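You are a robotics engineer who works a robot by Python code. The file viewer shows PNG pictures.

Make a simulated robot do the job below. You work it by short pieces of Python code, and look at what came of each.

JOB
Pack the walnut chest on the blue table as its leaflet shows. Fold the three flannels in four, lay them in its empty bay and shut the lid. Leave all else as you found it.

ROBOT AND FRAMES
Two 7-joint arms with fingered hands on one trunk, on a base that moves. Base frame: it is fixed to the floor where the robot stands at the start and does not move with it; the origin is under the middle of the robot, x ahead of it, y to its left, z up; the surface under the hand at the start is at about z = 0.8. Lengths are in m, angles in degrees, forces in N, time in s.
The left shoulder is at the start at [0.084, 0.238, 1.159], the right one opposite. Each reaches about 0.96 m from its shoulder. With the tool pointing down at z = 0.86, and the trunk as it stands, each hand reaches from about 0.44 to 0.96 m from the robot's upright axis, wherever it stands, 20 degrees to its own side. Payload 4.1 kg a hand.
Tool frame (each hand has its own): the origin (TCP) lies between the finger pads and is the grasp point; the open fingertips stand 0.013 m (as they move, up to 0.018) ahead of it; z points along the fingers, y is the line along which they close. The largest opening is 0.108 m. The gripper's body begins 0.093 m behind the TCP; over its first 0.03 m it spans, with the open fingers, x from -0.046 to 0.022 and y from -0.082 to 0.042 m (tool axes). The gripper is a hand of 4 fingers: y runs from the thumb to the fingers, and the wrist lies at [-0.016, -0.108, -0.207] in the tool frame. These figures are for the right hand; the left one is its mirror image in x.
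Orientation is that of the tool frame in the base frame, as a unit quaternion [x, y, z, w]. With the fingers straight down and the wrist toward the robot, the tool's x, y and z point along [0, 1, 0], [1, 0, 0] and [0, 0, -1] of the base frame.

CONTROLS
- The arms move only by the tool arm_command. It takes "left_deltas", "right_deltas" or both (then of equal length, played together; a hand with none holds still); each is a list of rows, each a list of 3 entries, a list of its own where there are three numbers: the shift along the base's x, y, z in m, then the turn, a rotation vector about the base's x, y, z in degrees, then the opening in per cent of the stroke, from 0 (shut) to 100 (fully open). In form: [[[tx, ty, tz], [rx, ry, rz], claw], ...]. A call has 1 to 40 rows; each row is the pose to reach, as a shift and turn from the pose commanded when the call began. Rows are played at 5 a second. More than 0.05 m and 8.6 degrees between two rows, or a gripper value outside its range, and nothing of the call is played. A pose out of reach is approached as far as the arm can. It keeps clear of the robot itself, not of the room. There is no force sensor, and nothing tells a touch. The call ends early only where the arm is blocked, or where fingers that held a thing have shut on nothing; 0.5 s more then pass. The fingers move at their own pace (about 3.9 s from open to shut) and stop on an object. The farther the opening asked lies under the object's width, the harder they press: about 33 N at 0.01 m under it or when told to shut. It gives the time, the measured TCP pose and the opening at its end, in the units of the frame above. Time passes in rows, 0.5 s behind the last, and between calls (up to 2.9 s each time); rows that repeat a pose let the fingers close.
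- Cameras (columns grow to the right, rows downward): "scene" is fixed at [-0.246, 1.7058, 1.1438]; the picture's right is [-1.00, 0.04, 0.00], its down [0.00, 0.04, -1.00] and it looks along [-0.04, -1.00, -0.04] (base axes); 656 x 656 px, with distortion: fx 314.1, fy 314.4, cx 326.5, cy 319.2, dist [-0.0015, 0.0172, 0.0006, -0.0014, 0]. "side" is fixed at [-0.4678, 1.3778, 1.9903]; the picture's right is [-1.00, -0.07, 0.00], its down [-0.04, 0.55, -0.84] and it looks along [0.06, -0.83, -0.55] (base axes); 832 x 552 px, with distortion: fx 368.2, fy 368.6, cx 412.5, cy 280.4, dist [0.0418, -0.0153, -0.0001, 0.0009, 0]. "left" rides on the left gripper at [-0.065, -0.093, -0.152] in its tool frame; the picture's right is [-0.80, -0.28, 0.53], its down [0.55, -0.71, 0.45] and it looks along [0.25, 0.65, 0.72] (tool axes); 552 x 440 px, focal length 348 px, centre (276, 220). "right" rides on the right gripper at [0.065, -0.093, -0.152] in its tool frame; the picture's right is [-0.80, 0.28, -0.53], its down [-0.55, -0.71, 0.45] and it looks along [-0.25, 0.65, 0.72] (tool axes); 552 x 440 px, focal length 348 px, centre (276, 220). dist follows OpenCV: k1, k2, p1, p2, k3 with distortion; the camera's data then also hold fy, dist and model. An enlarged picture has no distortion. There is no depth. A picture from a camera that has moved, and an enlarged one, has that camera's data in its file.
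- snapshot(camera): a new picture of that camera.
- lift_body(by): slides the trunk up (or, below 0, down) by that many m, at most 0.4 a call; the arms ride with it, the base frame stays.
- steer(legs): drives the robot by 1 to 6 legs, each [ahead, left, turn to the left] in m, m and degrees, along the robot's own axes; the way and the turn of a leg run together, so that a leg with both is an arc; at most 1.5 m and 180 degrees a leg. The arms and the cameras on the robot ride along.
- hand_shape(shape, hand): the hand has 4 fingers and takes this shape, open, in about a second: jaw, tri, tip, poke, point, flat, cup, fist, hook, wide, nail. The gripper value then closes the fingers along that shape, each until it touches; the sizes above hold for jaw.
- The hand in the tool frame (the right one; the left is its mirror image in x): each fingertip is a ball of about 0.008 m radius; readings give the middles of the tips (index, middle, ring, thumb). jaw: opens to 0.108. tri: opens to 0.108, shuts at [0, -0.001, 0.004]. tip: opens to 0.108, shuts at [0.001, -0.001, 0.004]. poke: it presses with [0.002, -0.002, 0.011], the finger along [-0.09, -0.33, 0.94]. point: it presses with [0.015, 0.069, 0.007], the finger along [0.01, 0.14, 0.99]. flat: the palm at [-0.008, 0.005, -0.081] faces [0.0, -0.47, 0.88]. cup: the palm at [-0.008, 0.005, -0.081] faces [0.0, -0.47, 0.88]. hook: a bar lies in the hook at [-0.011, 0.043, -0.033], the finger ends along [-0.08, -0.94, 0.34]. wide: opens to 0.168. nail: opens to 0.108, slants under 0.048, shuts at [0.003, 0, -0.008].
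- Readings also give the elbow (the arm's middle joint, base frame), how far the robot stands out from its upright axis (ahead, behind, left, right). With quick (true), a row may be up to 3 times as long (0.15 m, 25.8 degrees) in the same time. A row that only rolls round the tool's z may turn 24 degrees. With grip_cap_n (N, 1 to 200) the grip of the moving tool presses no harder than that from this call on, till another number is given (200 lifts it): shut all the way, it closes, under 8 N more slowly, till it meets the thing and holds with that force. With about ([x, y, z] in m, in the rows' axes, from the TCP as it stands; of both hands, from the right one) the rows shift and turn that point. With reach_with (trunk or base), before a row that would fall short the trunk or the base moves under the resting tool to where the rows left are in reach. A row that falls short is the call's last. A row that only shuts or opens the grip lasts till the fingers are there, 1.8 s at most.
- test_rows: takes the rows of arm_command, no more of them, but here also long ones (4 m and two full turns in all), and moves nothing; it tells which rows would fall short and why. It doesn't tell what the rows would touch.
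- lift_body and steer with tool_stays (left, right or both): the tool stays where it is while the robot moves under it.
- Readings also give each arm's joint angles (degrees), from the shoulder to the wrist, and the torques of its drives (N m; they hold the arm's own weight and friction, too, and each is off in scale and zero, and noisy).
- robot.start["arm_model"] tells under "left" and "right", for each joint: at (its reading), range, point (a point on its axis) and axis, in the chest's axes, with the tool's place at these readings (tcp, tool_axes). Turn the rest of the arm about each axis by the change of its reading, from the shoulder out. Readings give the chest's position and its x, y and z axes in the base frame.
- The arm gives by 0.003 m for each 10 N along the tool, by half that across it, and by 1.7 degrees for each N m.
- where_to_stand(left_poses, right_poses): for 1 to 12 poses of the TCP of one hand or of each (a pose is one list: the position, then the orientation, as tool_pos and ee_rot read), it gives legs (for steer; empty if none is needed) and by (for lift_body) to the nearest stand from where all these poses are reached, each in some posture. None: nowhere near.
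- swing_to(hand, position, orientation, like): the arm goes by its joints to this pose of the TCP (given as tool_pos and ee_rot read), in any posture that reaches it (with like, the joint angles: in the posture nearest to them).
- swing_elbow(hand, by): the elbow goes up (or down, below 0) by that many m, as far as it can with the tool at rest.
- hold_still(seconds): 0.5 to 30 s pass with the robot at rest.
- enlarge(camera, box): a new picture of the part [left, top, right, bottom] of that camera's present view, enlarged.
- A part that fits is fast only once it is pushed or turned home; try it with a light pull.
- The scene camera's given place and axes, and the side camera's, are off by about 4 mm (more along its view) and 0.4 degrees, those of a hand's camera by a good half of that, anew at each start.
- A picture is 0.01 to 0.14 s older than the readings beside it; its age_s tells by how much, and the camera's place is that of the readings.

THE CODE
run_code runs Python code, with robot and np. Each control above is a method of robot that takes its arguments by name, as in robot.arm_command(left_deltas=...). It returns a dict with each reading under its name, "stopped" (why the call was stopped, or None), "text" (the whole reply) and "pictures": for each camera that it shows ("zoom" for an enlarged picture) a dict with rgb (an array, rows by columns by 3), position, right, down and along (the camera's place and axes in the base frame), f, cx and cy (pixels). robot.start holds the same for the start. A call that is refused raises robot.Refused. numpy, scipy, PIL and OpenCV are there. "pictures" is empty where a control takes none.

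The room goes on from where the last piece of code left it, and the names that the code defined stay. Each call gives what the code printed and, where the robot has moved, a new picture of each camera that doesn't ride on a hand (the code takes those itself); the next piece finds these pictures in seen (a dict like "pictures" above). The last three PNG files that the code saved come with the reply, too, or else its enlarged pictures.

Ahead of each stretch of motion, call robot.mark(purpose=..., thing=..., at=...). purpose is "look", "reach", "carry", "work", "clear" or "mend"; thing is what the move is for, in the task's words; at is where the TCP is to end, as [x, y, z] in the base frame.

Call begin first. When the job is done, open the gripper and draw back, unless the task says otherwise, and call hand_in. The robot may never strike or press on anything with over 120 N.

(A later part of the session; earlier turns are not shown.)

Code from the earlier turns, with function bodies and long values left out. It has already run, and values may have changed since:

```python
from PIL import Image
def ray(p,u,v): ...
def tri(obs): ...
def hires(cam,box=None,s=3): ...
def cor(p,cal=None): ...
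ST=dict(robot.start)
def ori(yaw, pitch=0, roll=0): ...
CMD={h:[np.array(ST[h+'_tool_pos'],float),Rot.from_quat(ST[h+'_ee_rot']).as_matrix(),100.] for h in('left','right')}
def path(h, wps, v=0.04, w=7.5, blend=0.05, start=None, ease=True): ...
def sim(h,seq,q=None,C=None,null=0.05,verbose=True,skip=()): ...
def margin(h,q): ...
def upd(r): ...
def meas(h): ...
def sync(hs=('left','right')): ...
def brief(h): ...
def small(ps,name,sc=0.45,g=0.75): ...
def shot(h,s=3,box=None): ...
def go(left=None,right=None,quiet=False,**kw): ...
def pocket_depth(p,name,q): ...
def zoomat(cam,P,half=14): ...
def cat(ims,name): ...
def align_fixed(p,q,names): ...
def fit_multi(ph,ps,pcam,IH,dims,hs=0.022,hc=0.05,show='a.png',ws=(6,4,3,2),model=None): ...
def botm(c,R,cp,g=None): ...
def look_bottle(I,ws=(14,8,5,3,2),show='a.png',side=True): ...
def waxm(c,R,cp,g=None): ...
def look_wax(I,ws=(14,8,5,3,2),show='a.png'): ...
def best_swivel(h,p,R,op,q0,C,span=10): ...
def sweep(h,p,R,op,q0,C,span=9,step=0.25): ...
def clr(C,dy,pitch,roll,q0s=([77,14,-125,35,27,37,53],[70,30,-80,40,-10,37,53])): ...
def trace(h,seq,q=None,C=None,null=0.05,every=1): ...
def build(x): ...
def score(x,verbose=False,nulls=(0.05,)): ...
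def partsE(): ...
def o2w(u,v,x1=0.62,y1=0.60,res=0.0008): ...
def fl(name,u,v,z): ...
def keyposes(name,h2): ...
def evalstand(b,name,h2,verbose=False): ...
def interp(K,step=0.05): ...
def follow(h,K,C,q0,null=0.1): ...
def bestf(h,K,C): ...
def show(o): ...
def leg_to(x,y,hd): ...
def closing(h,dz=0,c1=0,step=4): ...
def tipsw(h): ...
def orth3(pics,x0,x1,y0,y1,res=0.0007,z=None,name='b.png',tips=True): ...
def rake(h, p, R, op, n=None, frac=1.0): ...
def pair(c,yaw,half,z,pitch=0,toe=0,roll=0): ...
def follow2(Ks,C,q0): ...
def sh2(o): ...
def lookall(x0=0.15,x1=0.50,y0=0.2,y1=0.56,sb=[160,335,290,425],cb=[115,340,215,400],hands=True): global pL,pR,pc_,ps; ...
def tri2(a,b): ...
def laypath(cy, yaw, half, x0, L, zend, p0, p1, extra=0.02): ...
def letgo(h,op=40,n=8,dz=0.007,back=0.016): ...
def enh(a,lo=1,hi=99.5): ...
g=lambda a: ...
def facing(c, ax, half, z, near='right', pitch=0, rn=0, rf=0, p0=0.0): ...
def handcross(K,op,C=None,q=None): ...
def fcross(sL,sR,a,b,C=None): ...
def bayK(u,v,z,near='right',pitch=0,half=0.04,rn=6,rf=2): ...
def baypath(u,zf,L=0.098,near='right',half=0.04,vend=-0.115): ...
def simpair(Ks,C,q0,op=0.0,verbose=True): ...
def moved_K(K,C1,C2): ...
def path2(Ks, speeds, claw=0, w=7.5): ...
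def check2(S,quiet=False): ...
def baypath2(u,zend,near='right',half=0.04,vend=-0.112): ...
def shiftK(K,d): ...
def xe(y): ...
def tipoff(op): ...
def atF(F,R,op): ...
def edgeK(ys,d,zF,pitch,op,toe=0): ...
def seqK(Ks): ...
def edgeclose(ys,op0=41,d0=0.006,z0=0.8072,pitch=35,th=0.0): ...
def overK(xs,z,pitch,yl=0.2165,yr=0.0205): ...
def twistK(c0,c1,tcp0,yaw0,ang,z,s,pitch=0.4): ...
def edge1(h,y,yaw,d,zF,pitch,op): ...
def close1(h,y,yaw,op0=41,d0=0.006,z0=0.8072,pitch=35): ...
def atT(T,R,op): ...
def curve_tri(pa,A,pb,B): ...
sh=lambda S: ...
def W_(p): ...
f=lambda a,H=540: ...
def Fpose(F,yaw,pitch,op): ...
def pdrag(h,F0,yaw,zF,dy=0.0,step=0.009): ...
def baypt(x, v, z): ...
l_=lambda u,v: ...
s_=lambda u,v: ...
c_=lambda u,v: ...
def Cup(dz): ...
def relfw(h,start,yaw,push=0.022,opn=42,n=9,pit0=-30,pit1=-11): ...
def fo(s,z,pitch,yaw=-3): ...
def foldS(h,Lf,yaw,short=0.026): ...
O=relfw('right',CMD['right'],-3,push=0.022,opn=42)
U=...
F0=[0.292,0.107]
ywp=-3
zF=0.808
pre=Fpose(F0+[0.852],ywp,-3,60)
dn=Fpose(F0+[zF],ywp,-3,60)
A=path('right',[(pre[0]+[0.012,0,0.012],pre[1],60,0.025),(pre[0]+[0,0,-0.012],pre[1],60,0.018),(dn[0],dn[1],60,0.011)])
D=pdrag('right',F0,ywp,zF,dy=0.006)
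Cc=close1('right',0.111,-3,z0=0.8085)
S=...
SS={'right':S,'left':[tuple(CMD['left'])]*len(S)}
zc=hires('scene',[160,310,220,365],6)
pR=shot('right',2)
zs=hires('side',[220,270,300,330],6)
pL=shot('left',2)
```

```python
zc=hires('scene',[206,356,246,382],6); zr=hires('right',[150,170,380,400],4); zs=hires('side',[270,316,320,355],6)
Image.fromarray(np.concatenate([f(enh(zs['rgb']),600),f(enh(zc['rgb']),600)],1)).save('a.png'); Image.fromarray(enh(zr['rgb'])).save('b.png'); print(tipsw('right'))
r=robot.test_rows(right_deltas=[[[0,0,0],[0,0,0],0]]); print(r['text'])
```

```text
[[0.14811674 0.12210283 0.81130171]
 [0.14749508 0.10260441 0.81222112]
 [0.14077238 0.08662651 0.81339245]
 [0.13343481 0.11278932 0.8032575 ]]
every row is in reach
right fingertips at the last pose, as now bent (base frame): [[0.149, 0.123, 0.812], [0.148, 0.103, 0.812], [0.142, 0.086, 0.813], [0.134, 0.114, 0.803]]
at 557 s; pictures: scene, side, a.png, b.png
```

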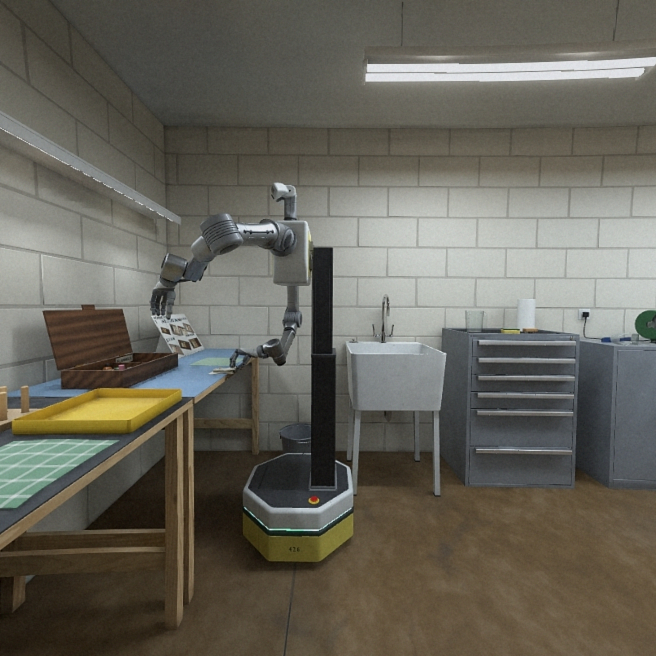

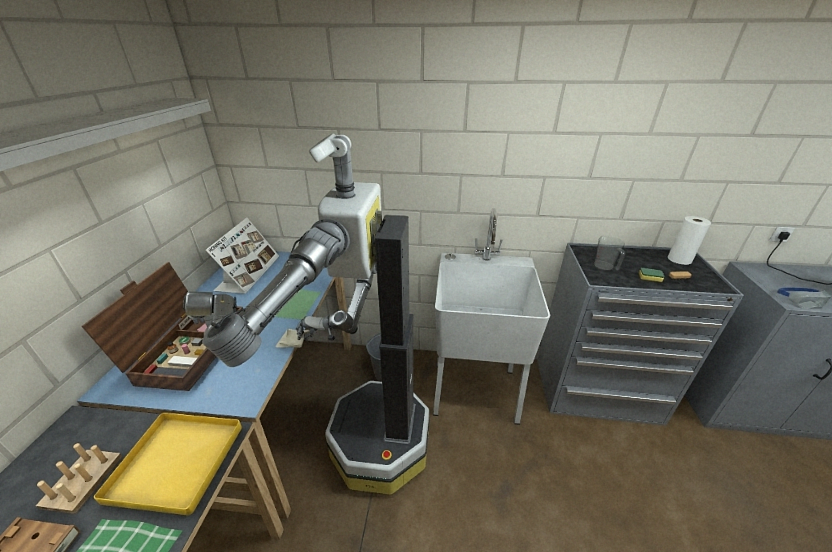

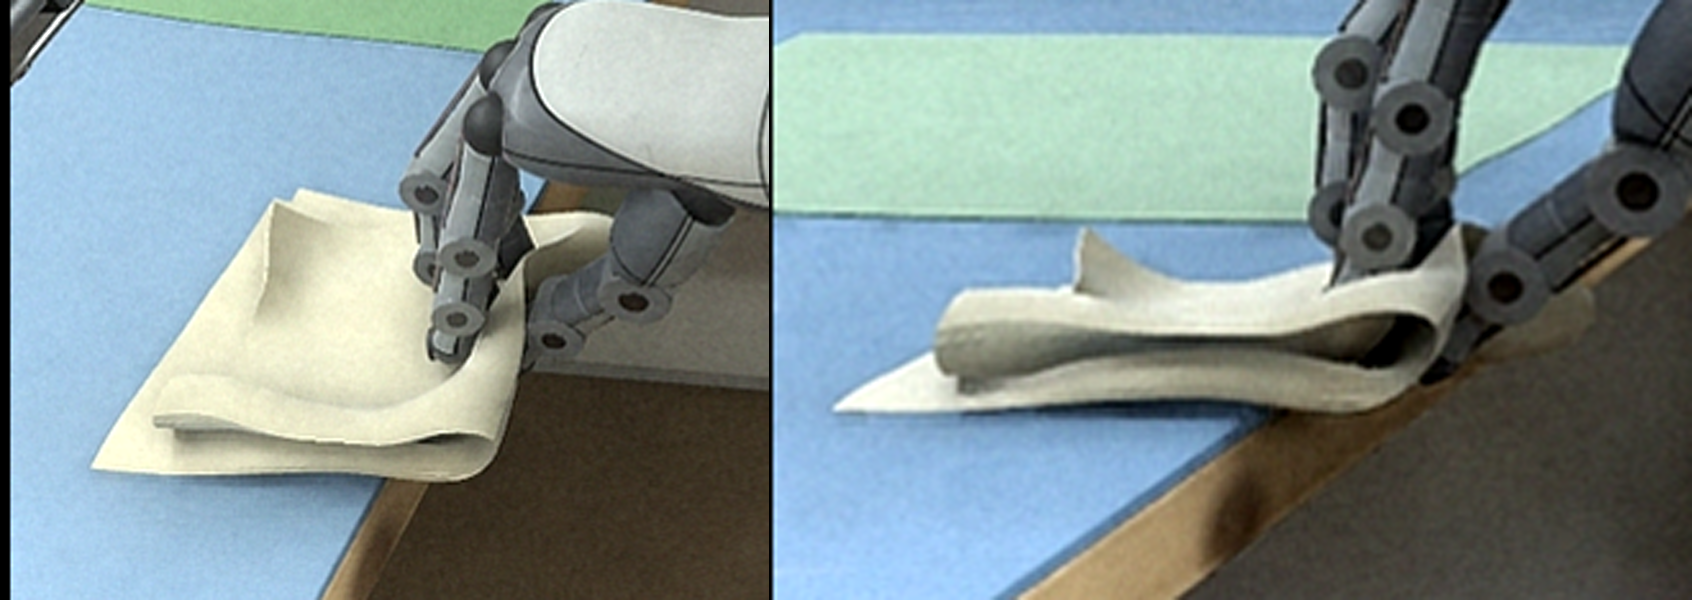

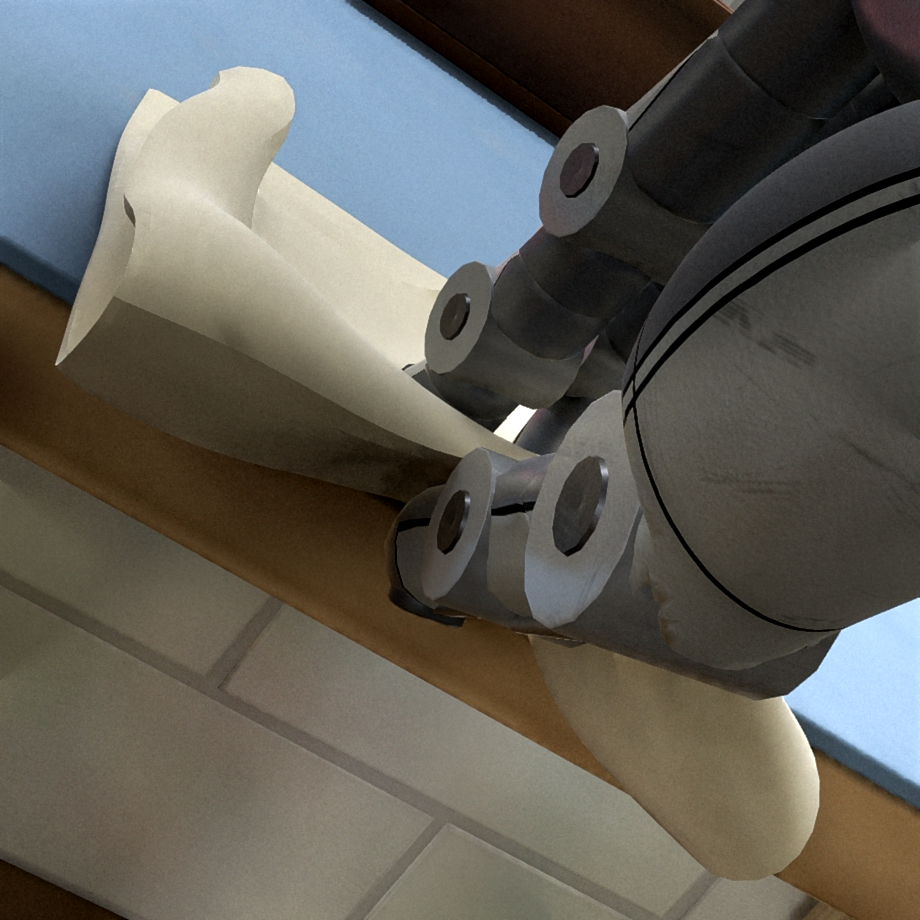

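```python
robot.mark(purpose='carry',thing='cream flannel',at=[0.585,0.062,0.84])
S=path('right',[(np.array([0.165,0.11,0.85]),ori(-3,35),0,0.012),(np.array([0.20,0.106,0.91]),ori(-3,37),0,0.02)])
go(right=S); print(tipsw('right'))
zc=hires('scene',[196,335,246,382],6); pR=shot('right',2)
Image.fromarray(np.concatenate([f(enh(zc['rgb']),660),f(pR['rgb'],660)],1)).save('a.png')
```

```text
right t 560.0 pos [0.1998 0.1055 0.9114] err mm [-0.2 -0.5  1.4] deg [0.01 0.13 0.18] open 0.0 q [  4.  20. -78.  95. -70. -75. 100.] elb [-0.117, -0.214, 1.059] trunk 1.429
[[0.20542535 0.11563557 0.90924   ]
 [0.20548065 0.09520813 0.90966   ]
 [0.19876606 0.07921905 0.91072   ]
 [0.19304326 0.10573263 0.89958   ]]
at 561 s; pictures: scene, side, a.png
```

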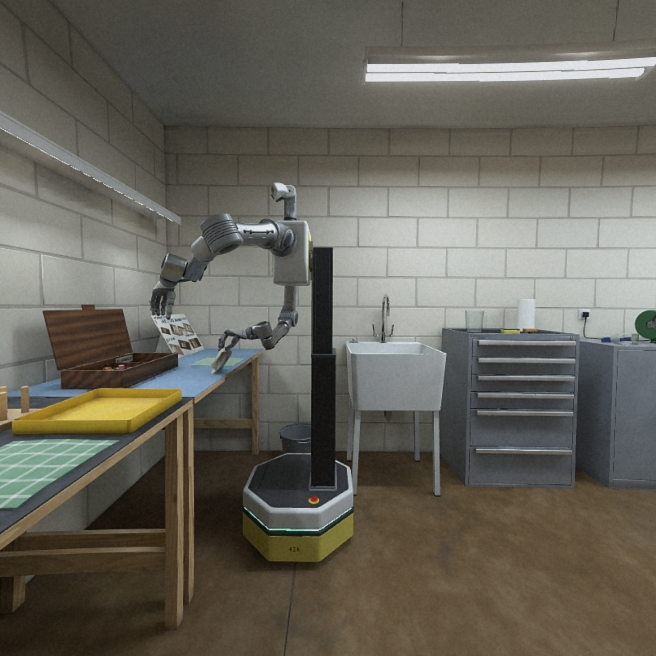

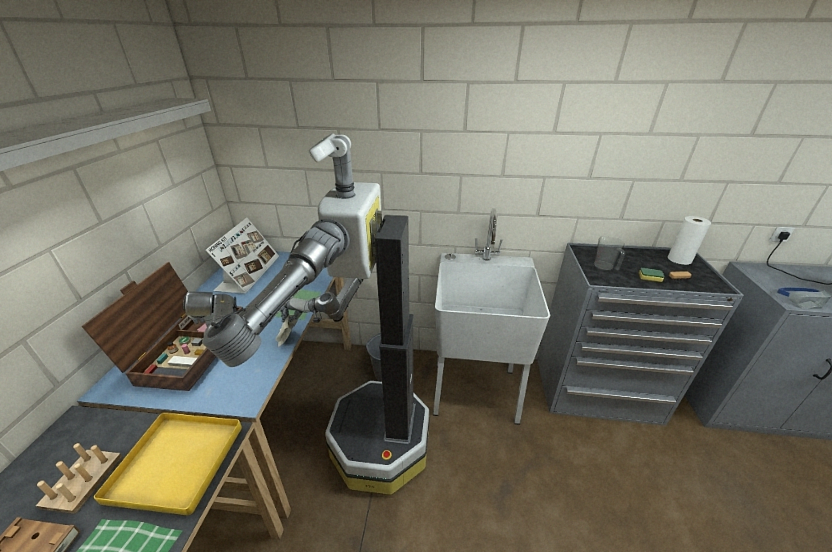

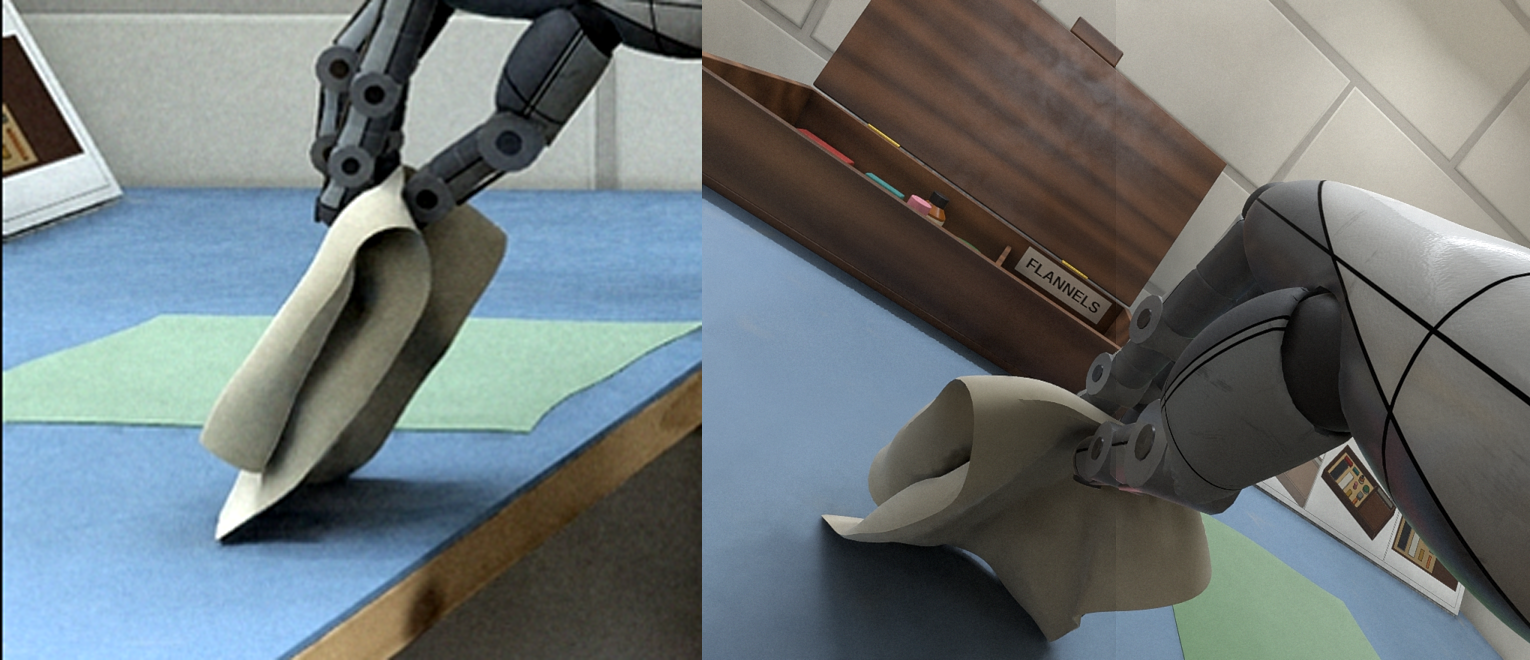

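```python
S=path('right',[(np.array([0.26,0.098,0.975]),ori(-3,39),0,0.026),(np.array([0.39,0.078,1.005]),ori(-3,42),0,0.032)])
SS={'right':S,'left':[tuple(CMD['left'])]*len(S)}
if check2(SS): go(right=S)
zc=hires('scene',[160,310,220,365],6); pR=shot('right',2); pL=shot('left',2)
Image.fromarray(f(enh(zc['rgb']),660)).save('a.png'); small([pR,pL],'b.png',0.75); print(tipsw('right'))
```

```text
left 10 rows ikerr 0.0 q [ 26.  78. -51. 128.  49. -33.  25.] elbow [0.02 0.72 1.36] {}
right 10 rows ikerr 0.0 q [ 17.  17. -61.  93. -57. -63.  89.] elbow [-0.02 -0.2   1.08] {}
cross 0.225 ('fi', 'cam', 9) margins 16 40 every row is in reach
right t 563.1 pos [0.3896 0.0775 1.0055] err mm [-0.4 -0.5  0.5] deg [ 0.29  0.05 -0.01] open 0.0 q [ 20.  20. -65.  94. -55. -67.  92.] elb [0.002, -0.218, 1.088] trunk 1.429
[[0.39543084 0.08761577 1.00385307]
 [0.39537532 0.06718812 1.00426275]
 [0.38853583 0.05122322 1.00471371]
 [0.38391679 0.07776127 0.99312855]]
at 563 s; pictures: scene, side, a.png, b.png
```

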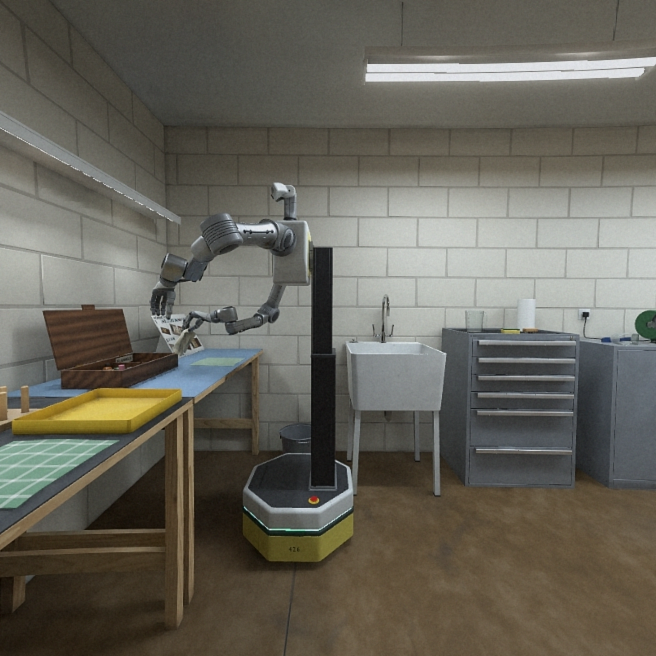

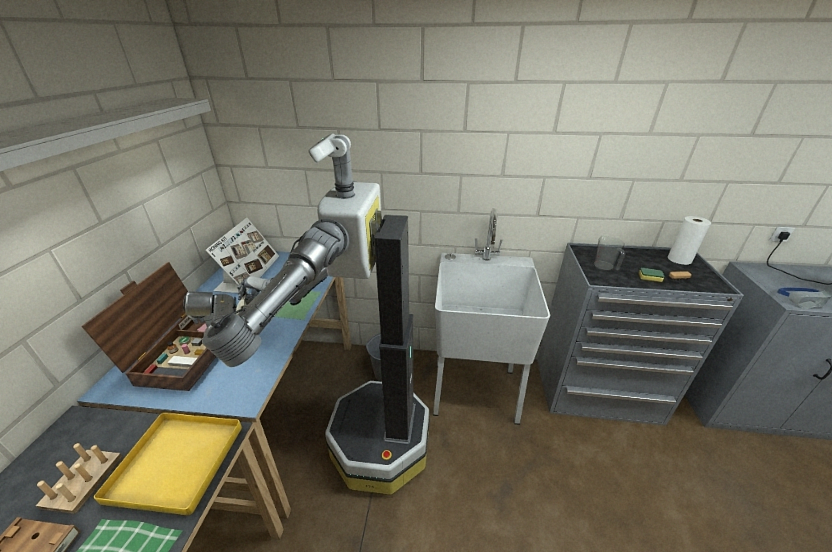

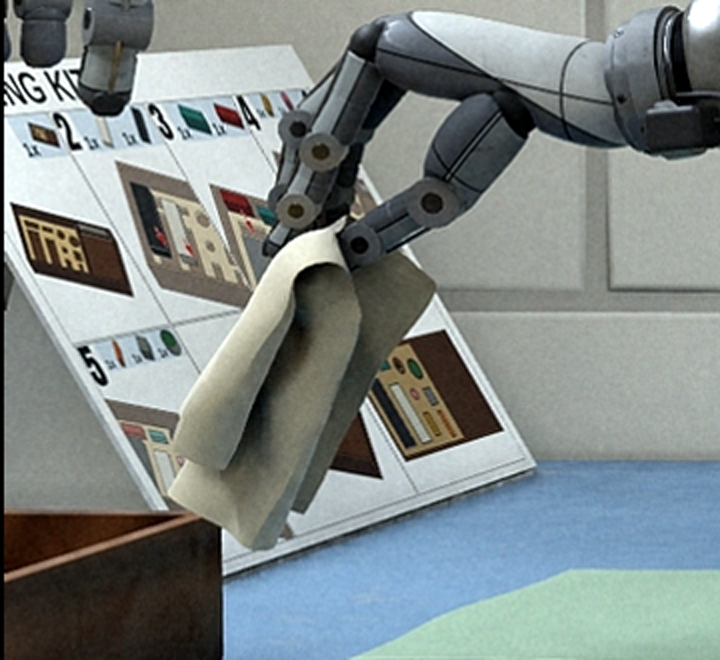

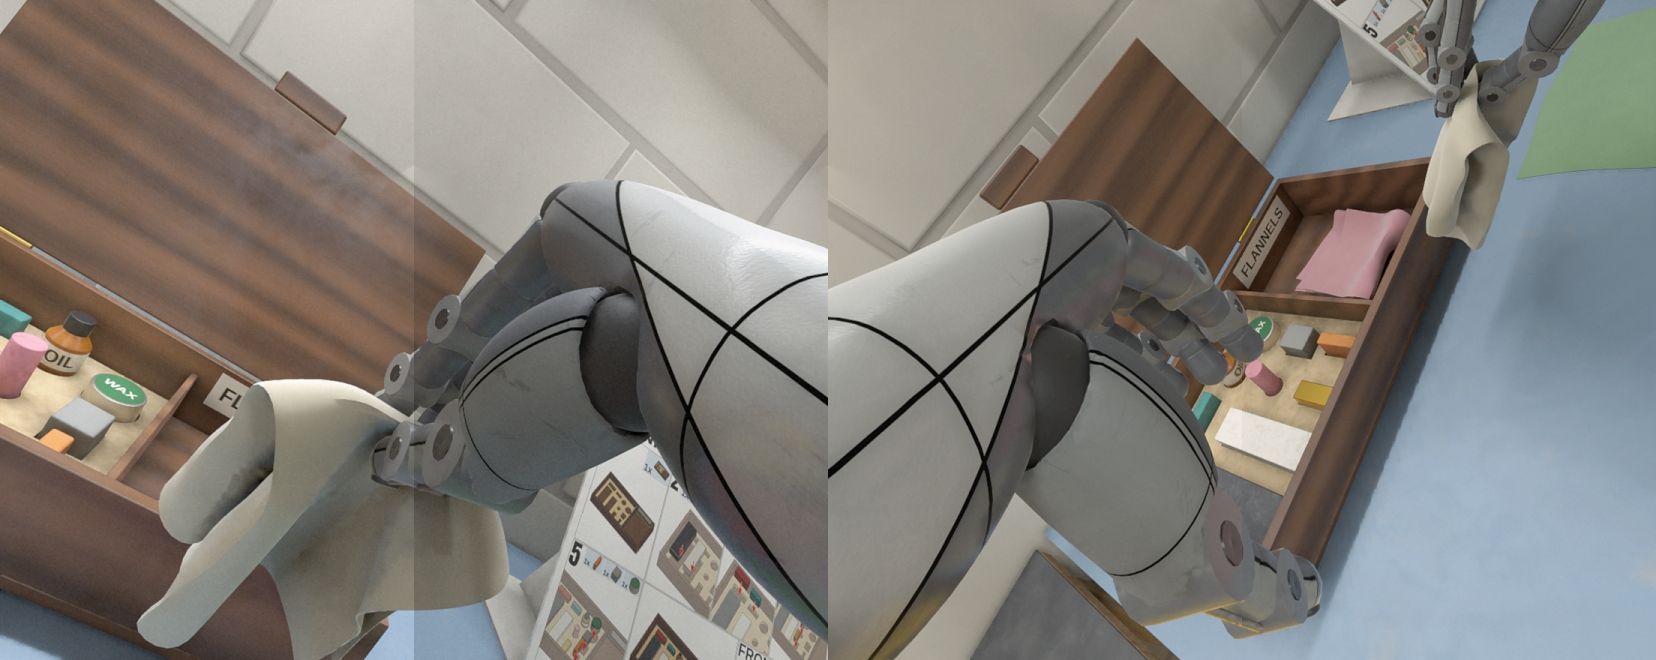

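```python
zr=hires('right',[80,230,350,440],4); zl=hires('left',[380,30,490,180],6)
Image.fromarray(np.concatenate([f(enh(zr['rgb']),840),f(enh(zl['rgb']),840)],1)).save('a.png'); print(zr['rgb'].shape,zl['rgb'].shape,zc['rgb'].shape)
```

```text
(840, 1080, 3) (900, 660, 3) (330, 360, 3)
at 563 s; pictures: a.png
```

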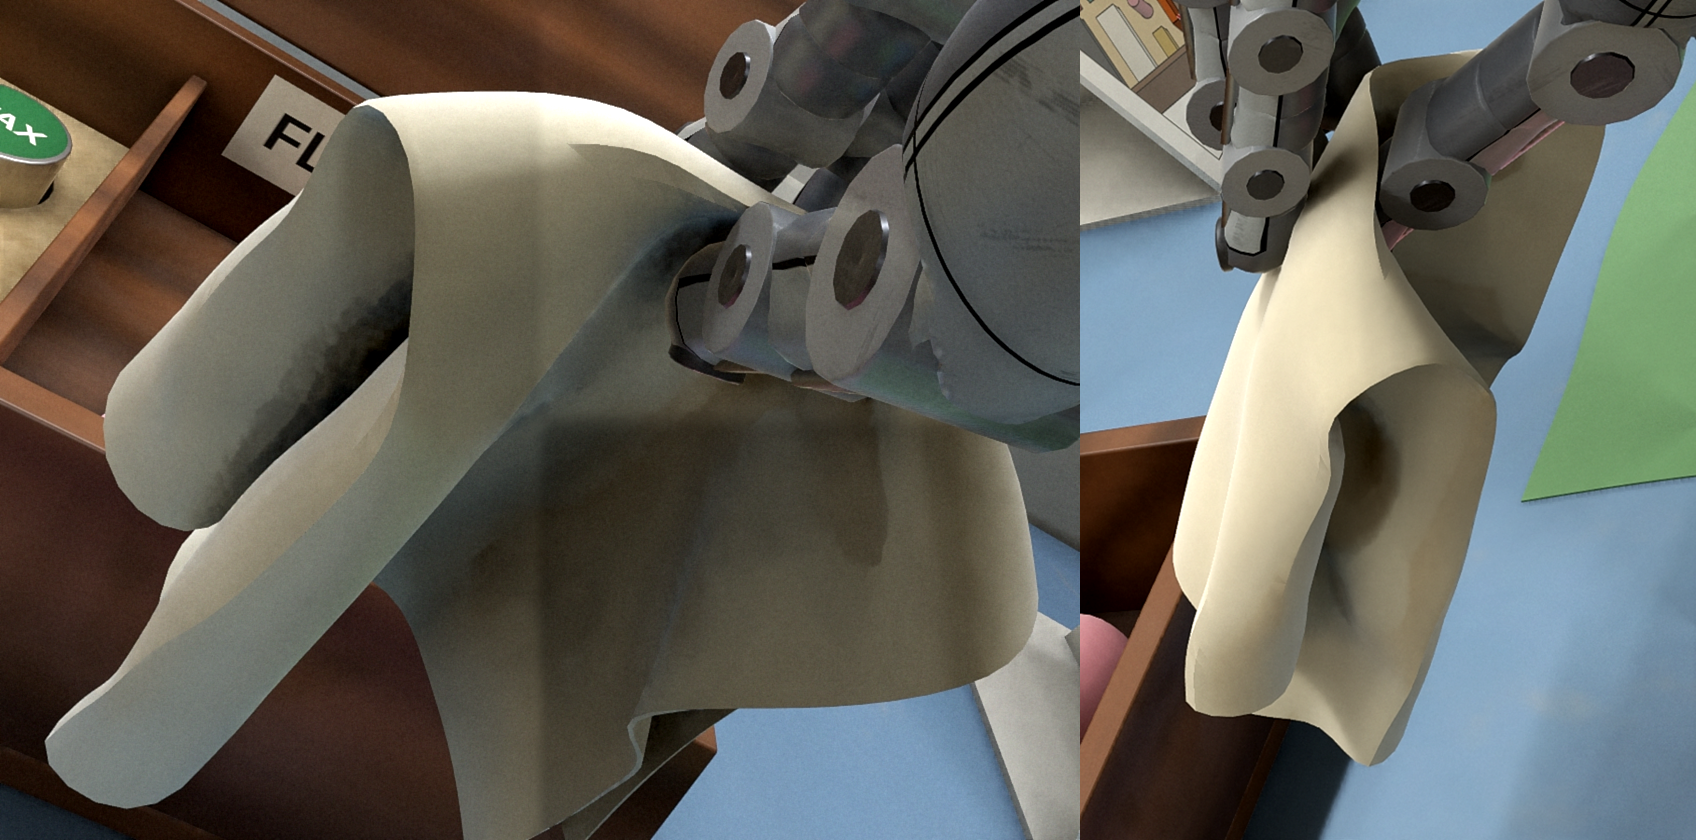

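```python
kl=900/840
r_=lambda u,v:(cor(zr),u,v); l_=lambda u,v:(cor(zl),(u-1080)*kl,v*kl); c_=lambda u,v:(W_(zc),u*0.5,v*0.5)
P=meas('right')[0]
for nm,o in dict(lowtip=[r_(46,742),l_(1368,765),c_(255,549)],lowinner=[r_(150,803),c_(275,545)],toptip=[r_(106,420),l_(1240,716),c_(200,465)],arch=[r_(380,588),c_(170,497)],creaseL=[r_(375,105),l_(1400,372)],creaseR=[r_(1035,620),c_(437,290)]).items():
    t,e=tri(o); print(nm,(t-P).round(3),e)
for uv in [(463,838),(565,830),(640,715)]:
    o,d=ray(cor(zr),*uv); print(uv,[(o+d*((P[2]+dz)-o[2])/d[2]-P).round(3) for dz in(-0.09,-0.11,-0.12)])
```

```text
lowtip [ 0.012  0.039 -0.125] [0.0006, 0.0027, 0.0032]
lowinner [ 0.009  0.021 -0.126] [0.0014, 0.0014]
toptip [ 0.026  0.056 -0.086] [0.002, 0.001, 0.0027]
arch [ 0.06  -0.004 -0.112] [0.0024, 0.0024]
creaseL [-0.03   0.056 -0.002] [0.0, 0.0]
creaseR [-0.034 -0.047 -0.021] [0.0046, 0.0046]
(463, 838) [array([-0.014, -0.01 , -0.09 ]), array([ 0.008, -0.022, -0.11 ]), array([ 0.019, -0.028, -0.12 ])]
(565, 830) [array([-0.006, -0.027, -0.09 ]), array([ 0.017, -0.041, -0.11 ]), array([ 0.029, -0.048, -0.12 ])]
(640, 715) [array([ 0.023, -0.043, -0.09 ]), array([ 0.05 , -0.059, -0.11 ]), array([ 0.064, -0.067, -0.12 ])]
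at 563 s; pictures: none, as the robot has not moved
```

```python
vb=-0.138
S=path('right',[(baypt(0.415,vb,0.975),ori(-3,16),0,0.02),(baypt(0.435,vb,0.935),ori(-3,2),0,0.018),(baypt(0.48,vb,0.907),ori(-3,-10),0,0.016),(baypt(0.535,vb,0.897),ori(-3,-18),0,0.016),(baypt(0.57,vb,0.885),ori(-3,-22),0,0.014)],w=7)
S2=path('right',[(baypt(0.60,vb,0.865),ori(-3,-22),0,0.012),(baypt(0.615,vb,0.843),ori(-3,-20),0,0.01)],start=list(S[-1]))
O=relfw('right',S2[-1],-3,push=0.008,opn=34,pit0=-20,pit1=-4,n=7)
SS={'right':sh(S+S2+O),'left':[tuple(CMD['left'])]*len(S+S2+O)}
if check2(SS): go(right=S)
zc=hires('scene',[135,325,200,380],6); pR=shot('right',2); zl=hires('left',[260,40,460,230],5)
Image.fromarray(np.concatenate([f(enh(zc['rgb']),700),f(enh(zl['rgb']),700)],1)).save('a.png'); Image.fromarray(pR['rgb']).save('b.png')
```

```text
left 33 rows ikerr 0.0 q [ 26.  78. -51. 128.  49. -33.  25.] elbow [0.02 0.72 1.36] {}
right 33 rows ikerr 0.1118 q [  65.   -2. -133.   19.   92.  -21.   64.] elbow [ 0.2  -0.04  1.24] {'back': (-0.001, 'fm', 32), 'front': (0.02, 'fi', 10), 'rightw': (0.024, 'palm2', 30), 'lid': (0.011, 'fm', 32), 'table': (0.025, 'fm', 30)}
cross 0.18 ('fi', 'cam', 8) margins 16 14 right hand would fall short: row 16, 17, 18, 19, 20, 21, 22, 23, 24, 25, 26, 27, 28, 29, 30, 31, 32, 33 (row 16: the arm is stretched; short by 0.013 m and 1.0 degrees; the last pose is in reach with the trunk moved by -0.2 m; with reach_with the robot looks for a place from which the rows are in re
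at 563 s; pictures: scene, side, a.png, b.png
```

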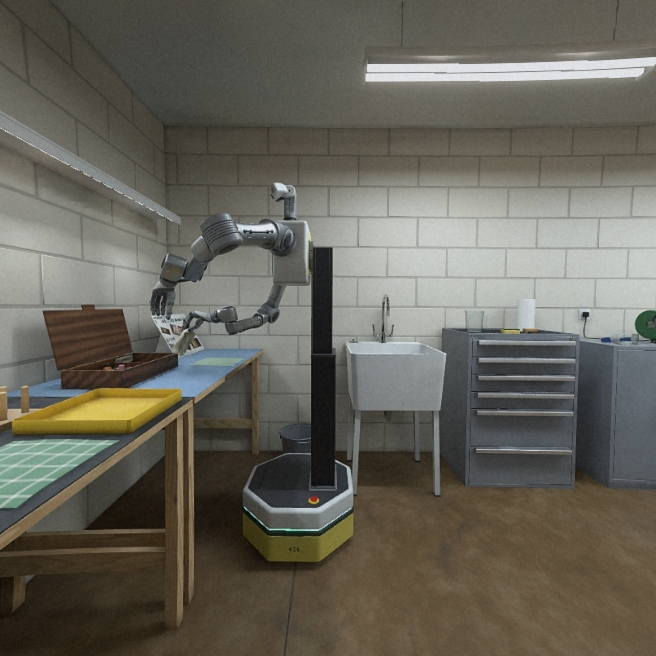

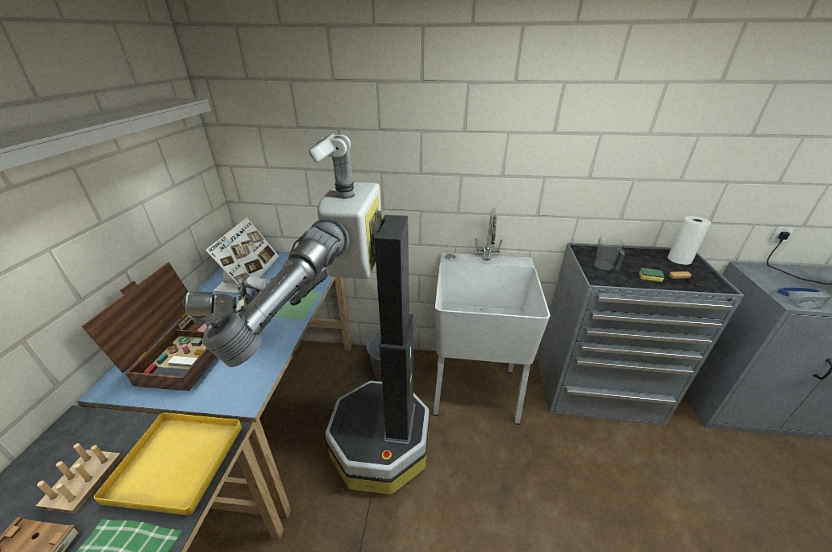

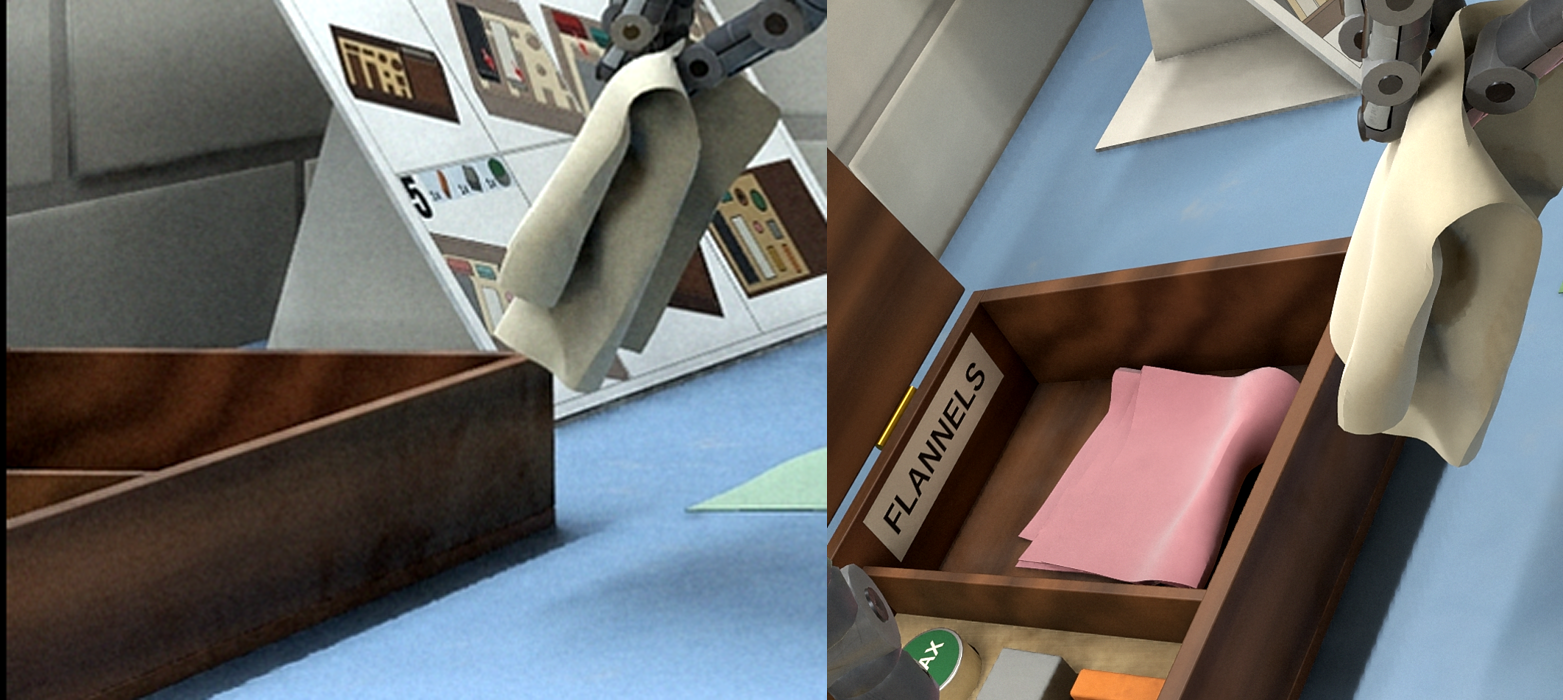

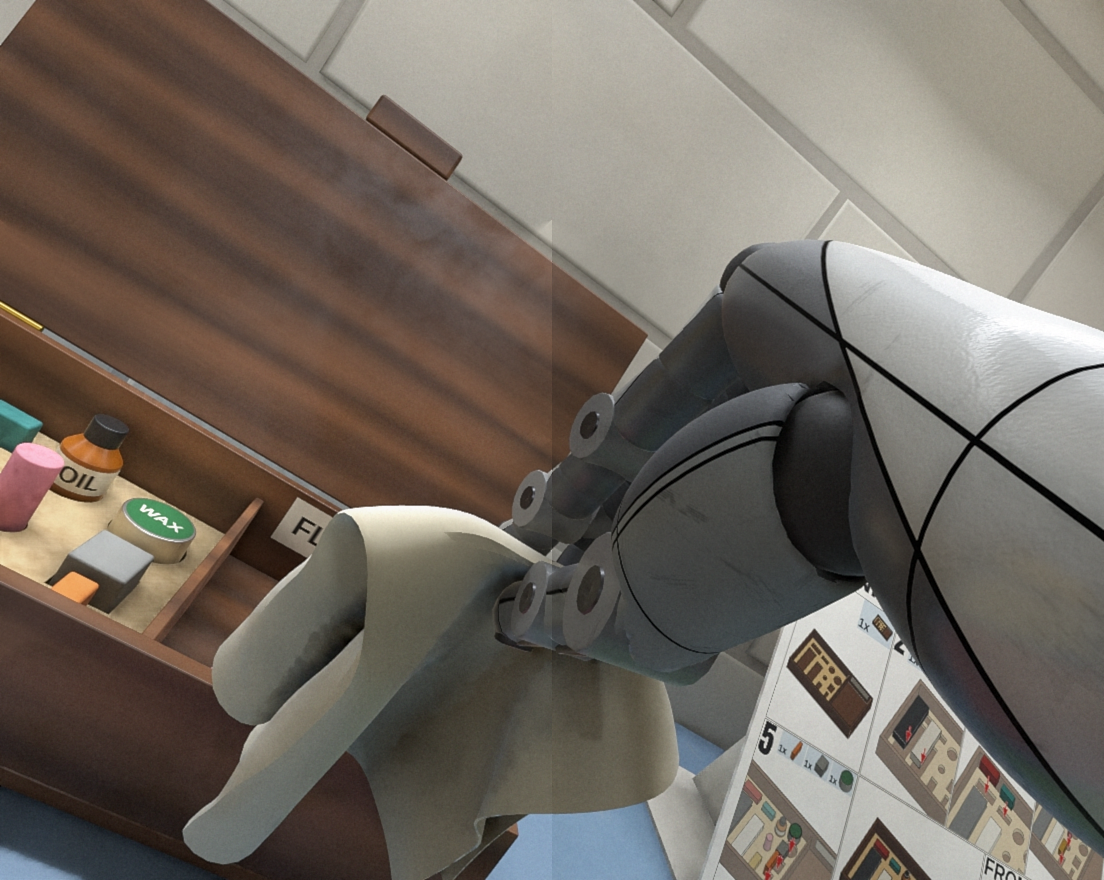

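```python
def rimS(start,pe=-14,xe_=0.612,ze=0.843):
    S=path('right',[(baypt(0.415,vb,0.975),ori(-3,16),0,0.02),(baypt(0.435,vb,0.935),ori(-3,2),0,0.018),(baypt(0.48,vb,0.907),ori(-3,-10),0,0.016),(baypt(0.535,vb,0.897),ori(-3,-18),0,0.016),(baypt(0.57,vb,0.885),ori(-3,min(pe,-18)),0,0.014)],w=7,start=start)
    S2=path('right',[(baypt(xe_-0.013,vb,0.865),ori(-3,pe-1),0,0.012),(baypt(xe_,vb,ze),ori(-3,pe),0,0.01)],start=list(S[-1]))
    O=relfw('right',S2[-1],-3,push=0.004,opn=30,pit0=pe,pit1=0,n=7)
    return S,S2,O
for dz in(-0.10,-0.14,-0.18,-0.22):
    for pe in(-10,-16):
        S,S2,O=rimS(list(CMD['right']),pe); print(dz,pe,end=' '); qs=sim('right',sh(S+S2+O),C=Cup(dz)); print('   min elbow',np.degrees(min(q[3] for q in qs)).round(),'margin',round(min(margin('right',q) for q in qs)))
```

```text
-0.1 -10 right 33 rows ikerr 0.0185 q [  73.   -1. -123.   21.   87.  -28.   62.] elbow [ 0.22 -0.03  1.19] {'back': (0.014, 'fm', 32), 'front': (0.02, 'fi', 10), 'lid': (0.025, 'fm', 32), 'table': (0.028, 'fm', 30)}
   min elbow 14.0 margin 12
-0.1 -16 right 33 rows ikerr 0.0412 q [  73.   -1. -123.   21.   86.  -28.   62.] elbow [ 0.22 -0.03  1.19] {'back': (0.014, 'fm', 32), 'front': (0.02, 'fi', 10), 'lid': (0.026, 'fm', 32), 'table': (0.027, 'fm', 29)}
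   min elbow 17.0 margin 15
-0.14 -10 right 33 rows ikerr 0.0002 q [ 66.   6. -72.  34.  39. -45.  58.] elbow [ 0.22 -0.08  1.13] {'back': (0.014, 'fm', 32), 'front': (0.02, 'fi', 10), 'lid': (0.025, 'fm', 32), 'table': (0.028, 'fm', 30)}
   min elbow 20.0 margin 18
-0.14 -16 right 33 rows ikerr 0.0617 q [ 72. -10. -96.   3.  82. -34.  36.] elbow [0.2  0.03 1.15] {'back': (0.014, 'fm', 32), 'front': (0.02, 'fi', 10), 'lid': (0.026, 'fm', 32), 'table': (0.027, 'fm', 29)}
   min elbow 3.0 margin 1
-0.18 -10 right 33 rows ikerr 0.0 q [ 63.   8. -56.  42.  28. -55.  53.] elbow [ 0.22 -0.09  1.09] {'back': (0.014, 'fm', 32), 'front': (0.02, 'fi', 10), 'lid': (0.025, 'fm', 32), 'table': (0.028, 'fm', 30)}
   min elbow 35.0 margin 17
-0.18 -16 right 33 rows ikerr 0.0086 q [ 76.  15. -97.  48.  55. -44.  73.] elbow [ 0.25 -0.12  1.16] {'back': (0.014, 'fm', 32), 'front': (0.02, 'fi', 10), 'lid': (0.026, 'fm', 32), 'table': (0.027, 'fm', 29)}
   min elbow 17.0 margin 15
-0.22 -10 right 33 rows ikerr 0.0 q [ 64.  10. -53.  49.  28. -61.  52.] elbow [ 0.22 -0.11  1.06] {'back': (0.014, 'fm', 32), 'front': (0.02, 'fi', 10), 'lid': (0.025, 'fm', 32), 'table': (0.028, 'fm', 30)}
   min elbow 43.0 margin 12
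-0.22 -16 right 33 rows ikerr 0.0 q [ 64.  11. -55.  49.  29. -61.  53.] elbow [ 0.22 -0.11  1.06] {'back': (0.014, 'fm', 32), 'front': (0.02, 'fi', 10), 'lid': (0.026, 'fm', 32), 'table': (0.027, 'fm', 29)}
   min elbow 23.0 margin 12
at 563 s; pictures: none, as the robot has not moved
```

```python
r=robot.lift_body(by=-0.21,tool_stays='both'); upd(r); sync(); CMD['right'][2]=0; print(r['stopped']); brief('right'); brief('left')
S,S2,O=rimS(list(CMD['right']),-12)
SS={'right':S+S2+O,'left':[tuple(CMD['left'])]*len(S+S2+O)}
if check2(SS): go(right=S)
zc=hires('scene',[135,325,200,380],6); pR=shot('right',2); zl=hires('left',[260,40,460,230],5)
Image.fromarray(np.concatenate([f(enh(zc['rgb']),700),f(enh(zl['rgb']),700)],1)).save('a.png'); Image.fromarray(pR['rgb']).save('b.png')
```

```text
None
right t 567.3 pos [0.3894 0.078  1.0059] err mm [0. 0. 0.] deg [0. 0. 0.] open 0.0 q [ 31.  18. -57. 121. -37. -87.  64.] elb [0.076, -0.197, 0.911] trunk 1.22
left t 567.3 pos [0.3499 0.3809 1.096 ] err mm [0. 0. 0.] deg [0. 0. 0.] open 0.0755 q [ 47.  94. -41. 137.  84. -44.  21.] elb [0.011, 0.7231, 1.285] trunk 1.22
left 33 rows ikerr 0.0 q [ 39.  90. -30. 135.  84. -49.  20.] elbow [0.02 0.73 1.25] {}
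right 33 rows ikerr 0.0 q [ 63.  10. -54.  49.  27. -60.  53.] elbow [ 0.22 -0.11  1.06] {'back': (0.019, 'fm', 32), 'front': (0.019, 'fi', 10), 'lid': (0.031, 'fm', 32), 'table': (0.027, 'fi', 28)}
cross 0.179 ('fi', 'cam', 8) margins 8 13 every row is in reach
right t 571.5 pos [0.5702 0.0631 0.885 ] err mm [0.2 0.1 0. ] deg [-0.1   0.23  0.23] open 0.0 q [ 64.  10. -42.  57.  36. -86.  44.] elb [0.226, -0.107, 1.071] trunk 1.219
at 572 s; pictures: scene, side, a.png, b.png
```

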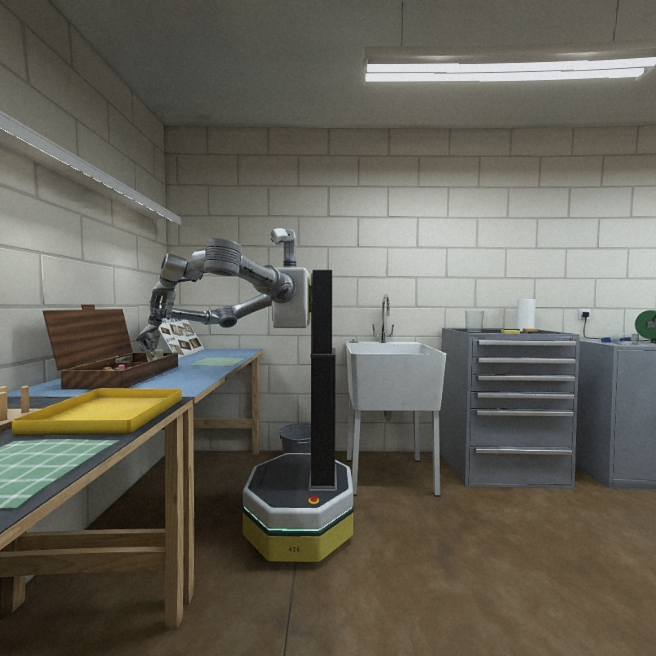

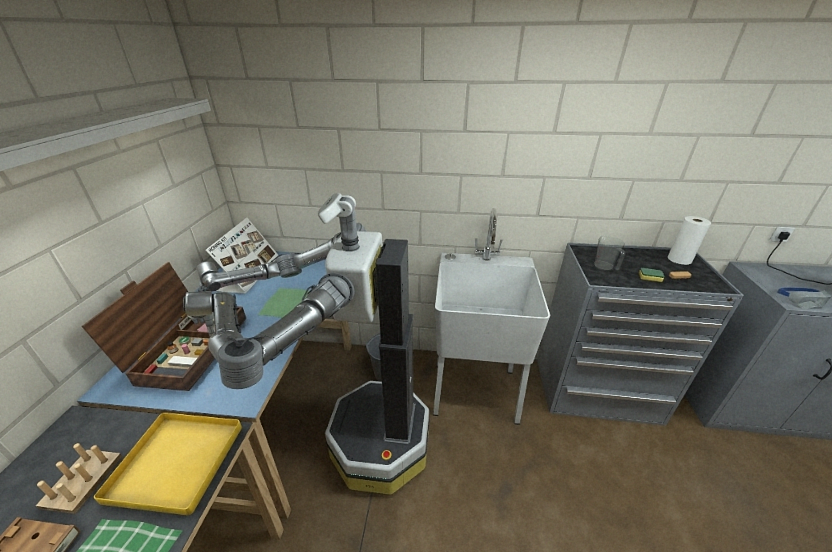

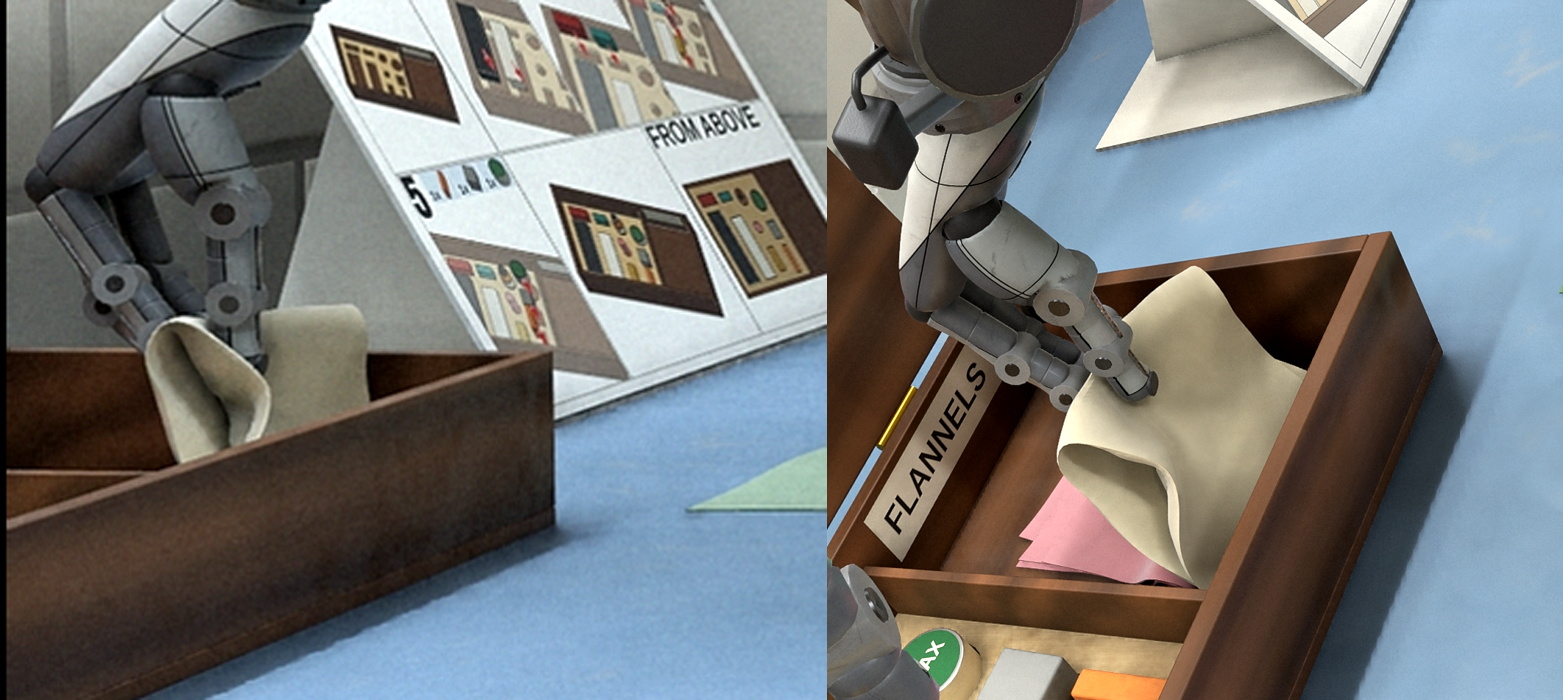

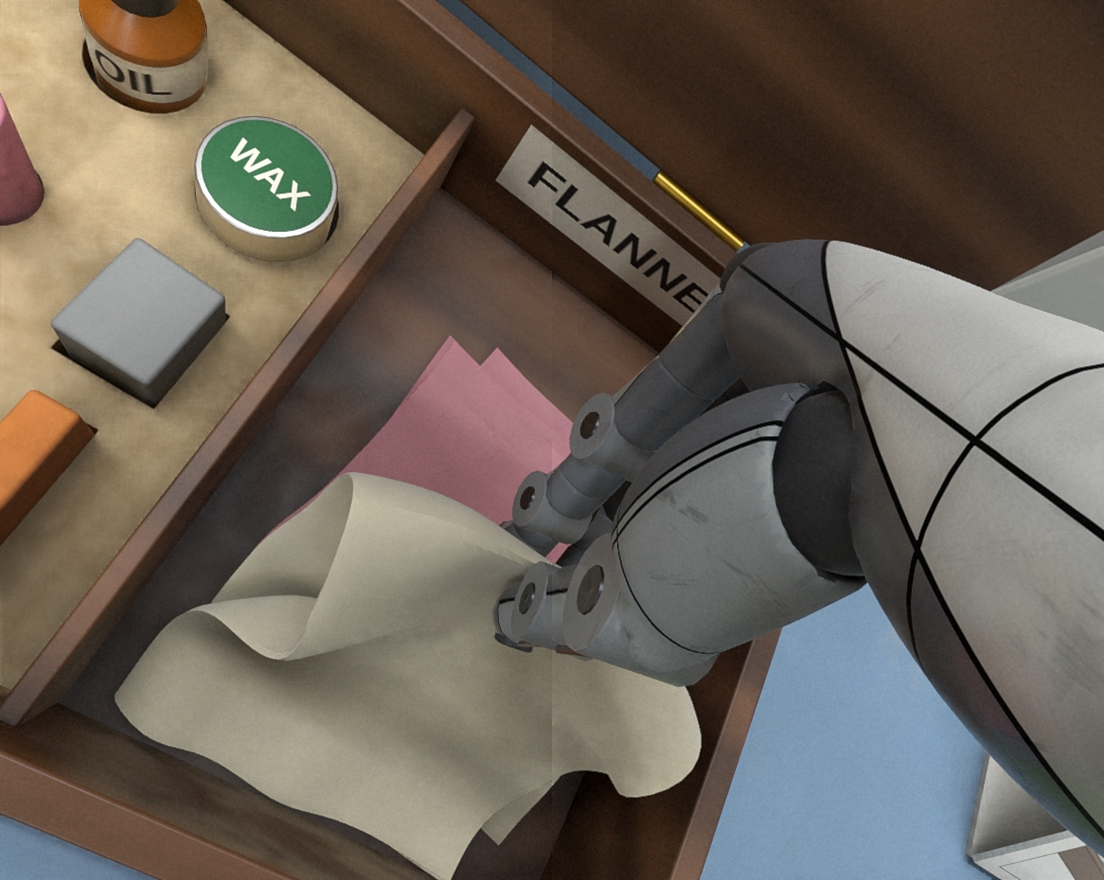

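```python
S2=path('right',[(baypt(0.603,vb,0.866),ori(-3,-16),0,0.012),(baypt(0.620,vb,0.842),ori(-3,-14),0,0.01)])
O=relfw('right',S2[-1],-3,push=0.002,opn=30,pit0=-14,pit1=0,n=7)
SS={'right':S2+O,'left':[tuple(CMD['left'])]*len(S2+O)}
sim('right',sh(S2+O))
if check2(SS): go(right=S2)
pR=shot('right',2); zl=hires('left',[260,60,430,230],5)
Image.fromarray(np.concatenate([f(pR['rgb'],800),f(enh(zl['rgb']),800)],1)).save('a.png')
```

```text
right 16 rows ikerr 0.0002 q [ 67.  12. -64.  46.  35. -56.  56.] elbow [ 0.23 -0.11  1.08] {'back': (0.008, 'fm', 15), 'lid': (0.019, 'fm', 15), 'table': (0.026, 'fi', 10)}
left 16 rows ikerr 0.0 q [ 43.  92. -35. 136.  84. -46.  20.] elbow [0.02 0.73 1.27] {}
right 16 rows ikerr 0.0 q [ 64.  10. -56.  47.  29. -59.  54.] elbow [ 0.22 -0.1   1.07] {'back': (0.013, 'fm', 15), 'lid': (0.025, 'fm', 15), 'table': (0.026, 'fi', 10)}
cross 0.202 ('fm', 'wrist', 0) margins 8 25 every row is in reach
right t 574.1 pos [0.6224 0.0608 0.841 ] err mm [ 2.4  0.2 -1. ] deg [-0.12  0.06 -0.01] open 0.0 q [ 72.   2. -46.  28.  39. -65.  37.] elb [0.234, -0.042, 1.108] trunk 1.219
at 574 s; pictures: scene, side, a.png
```

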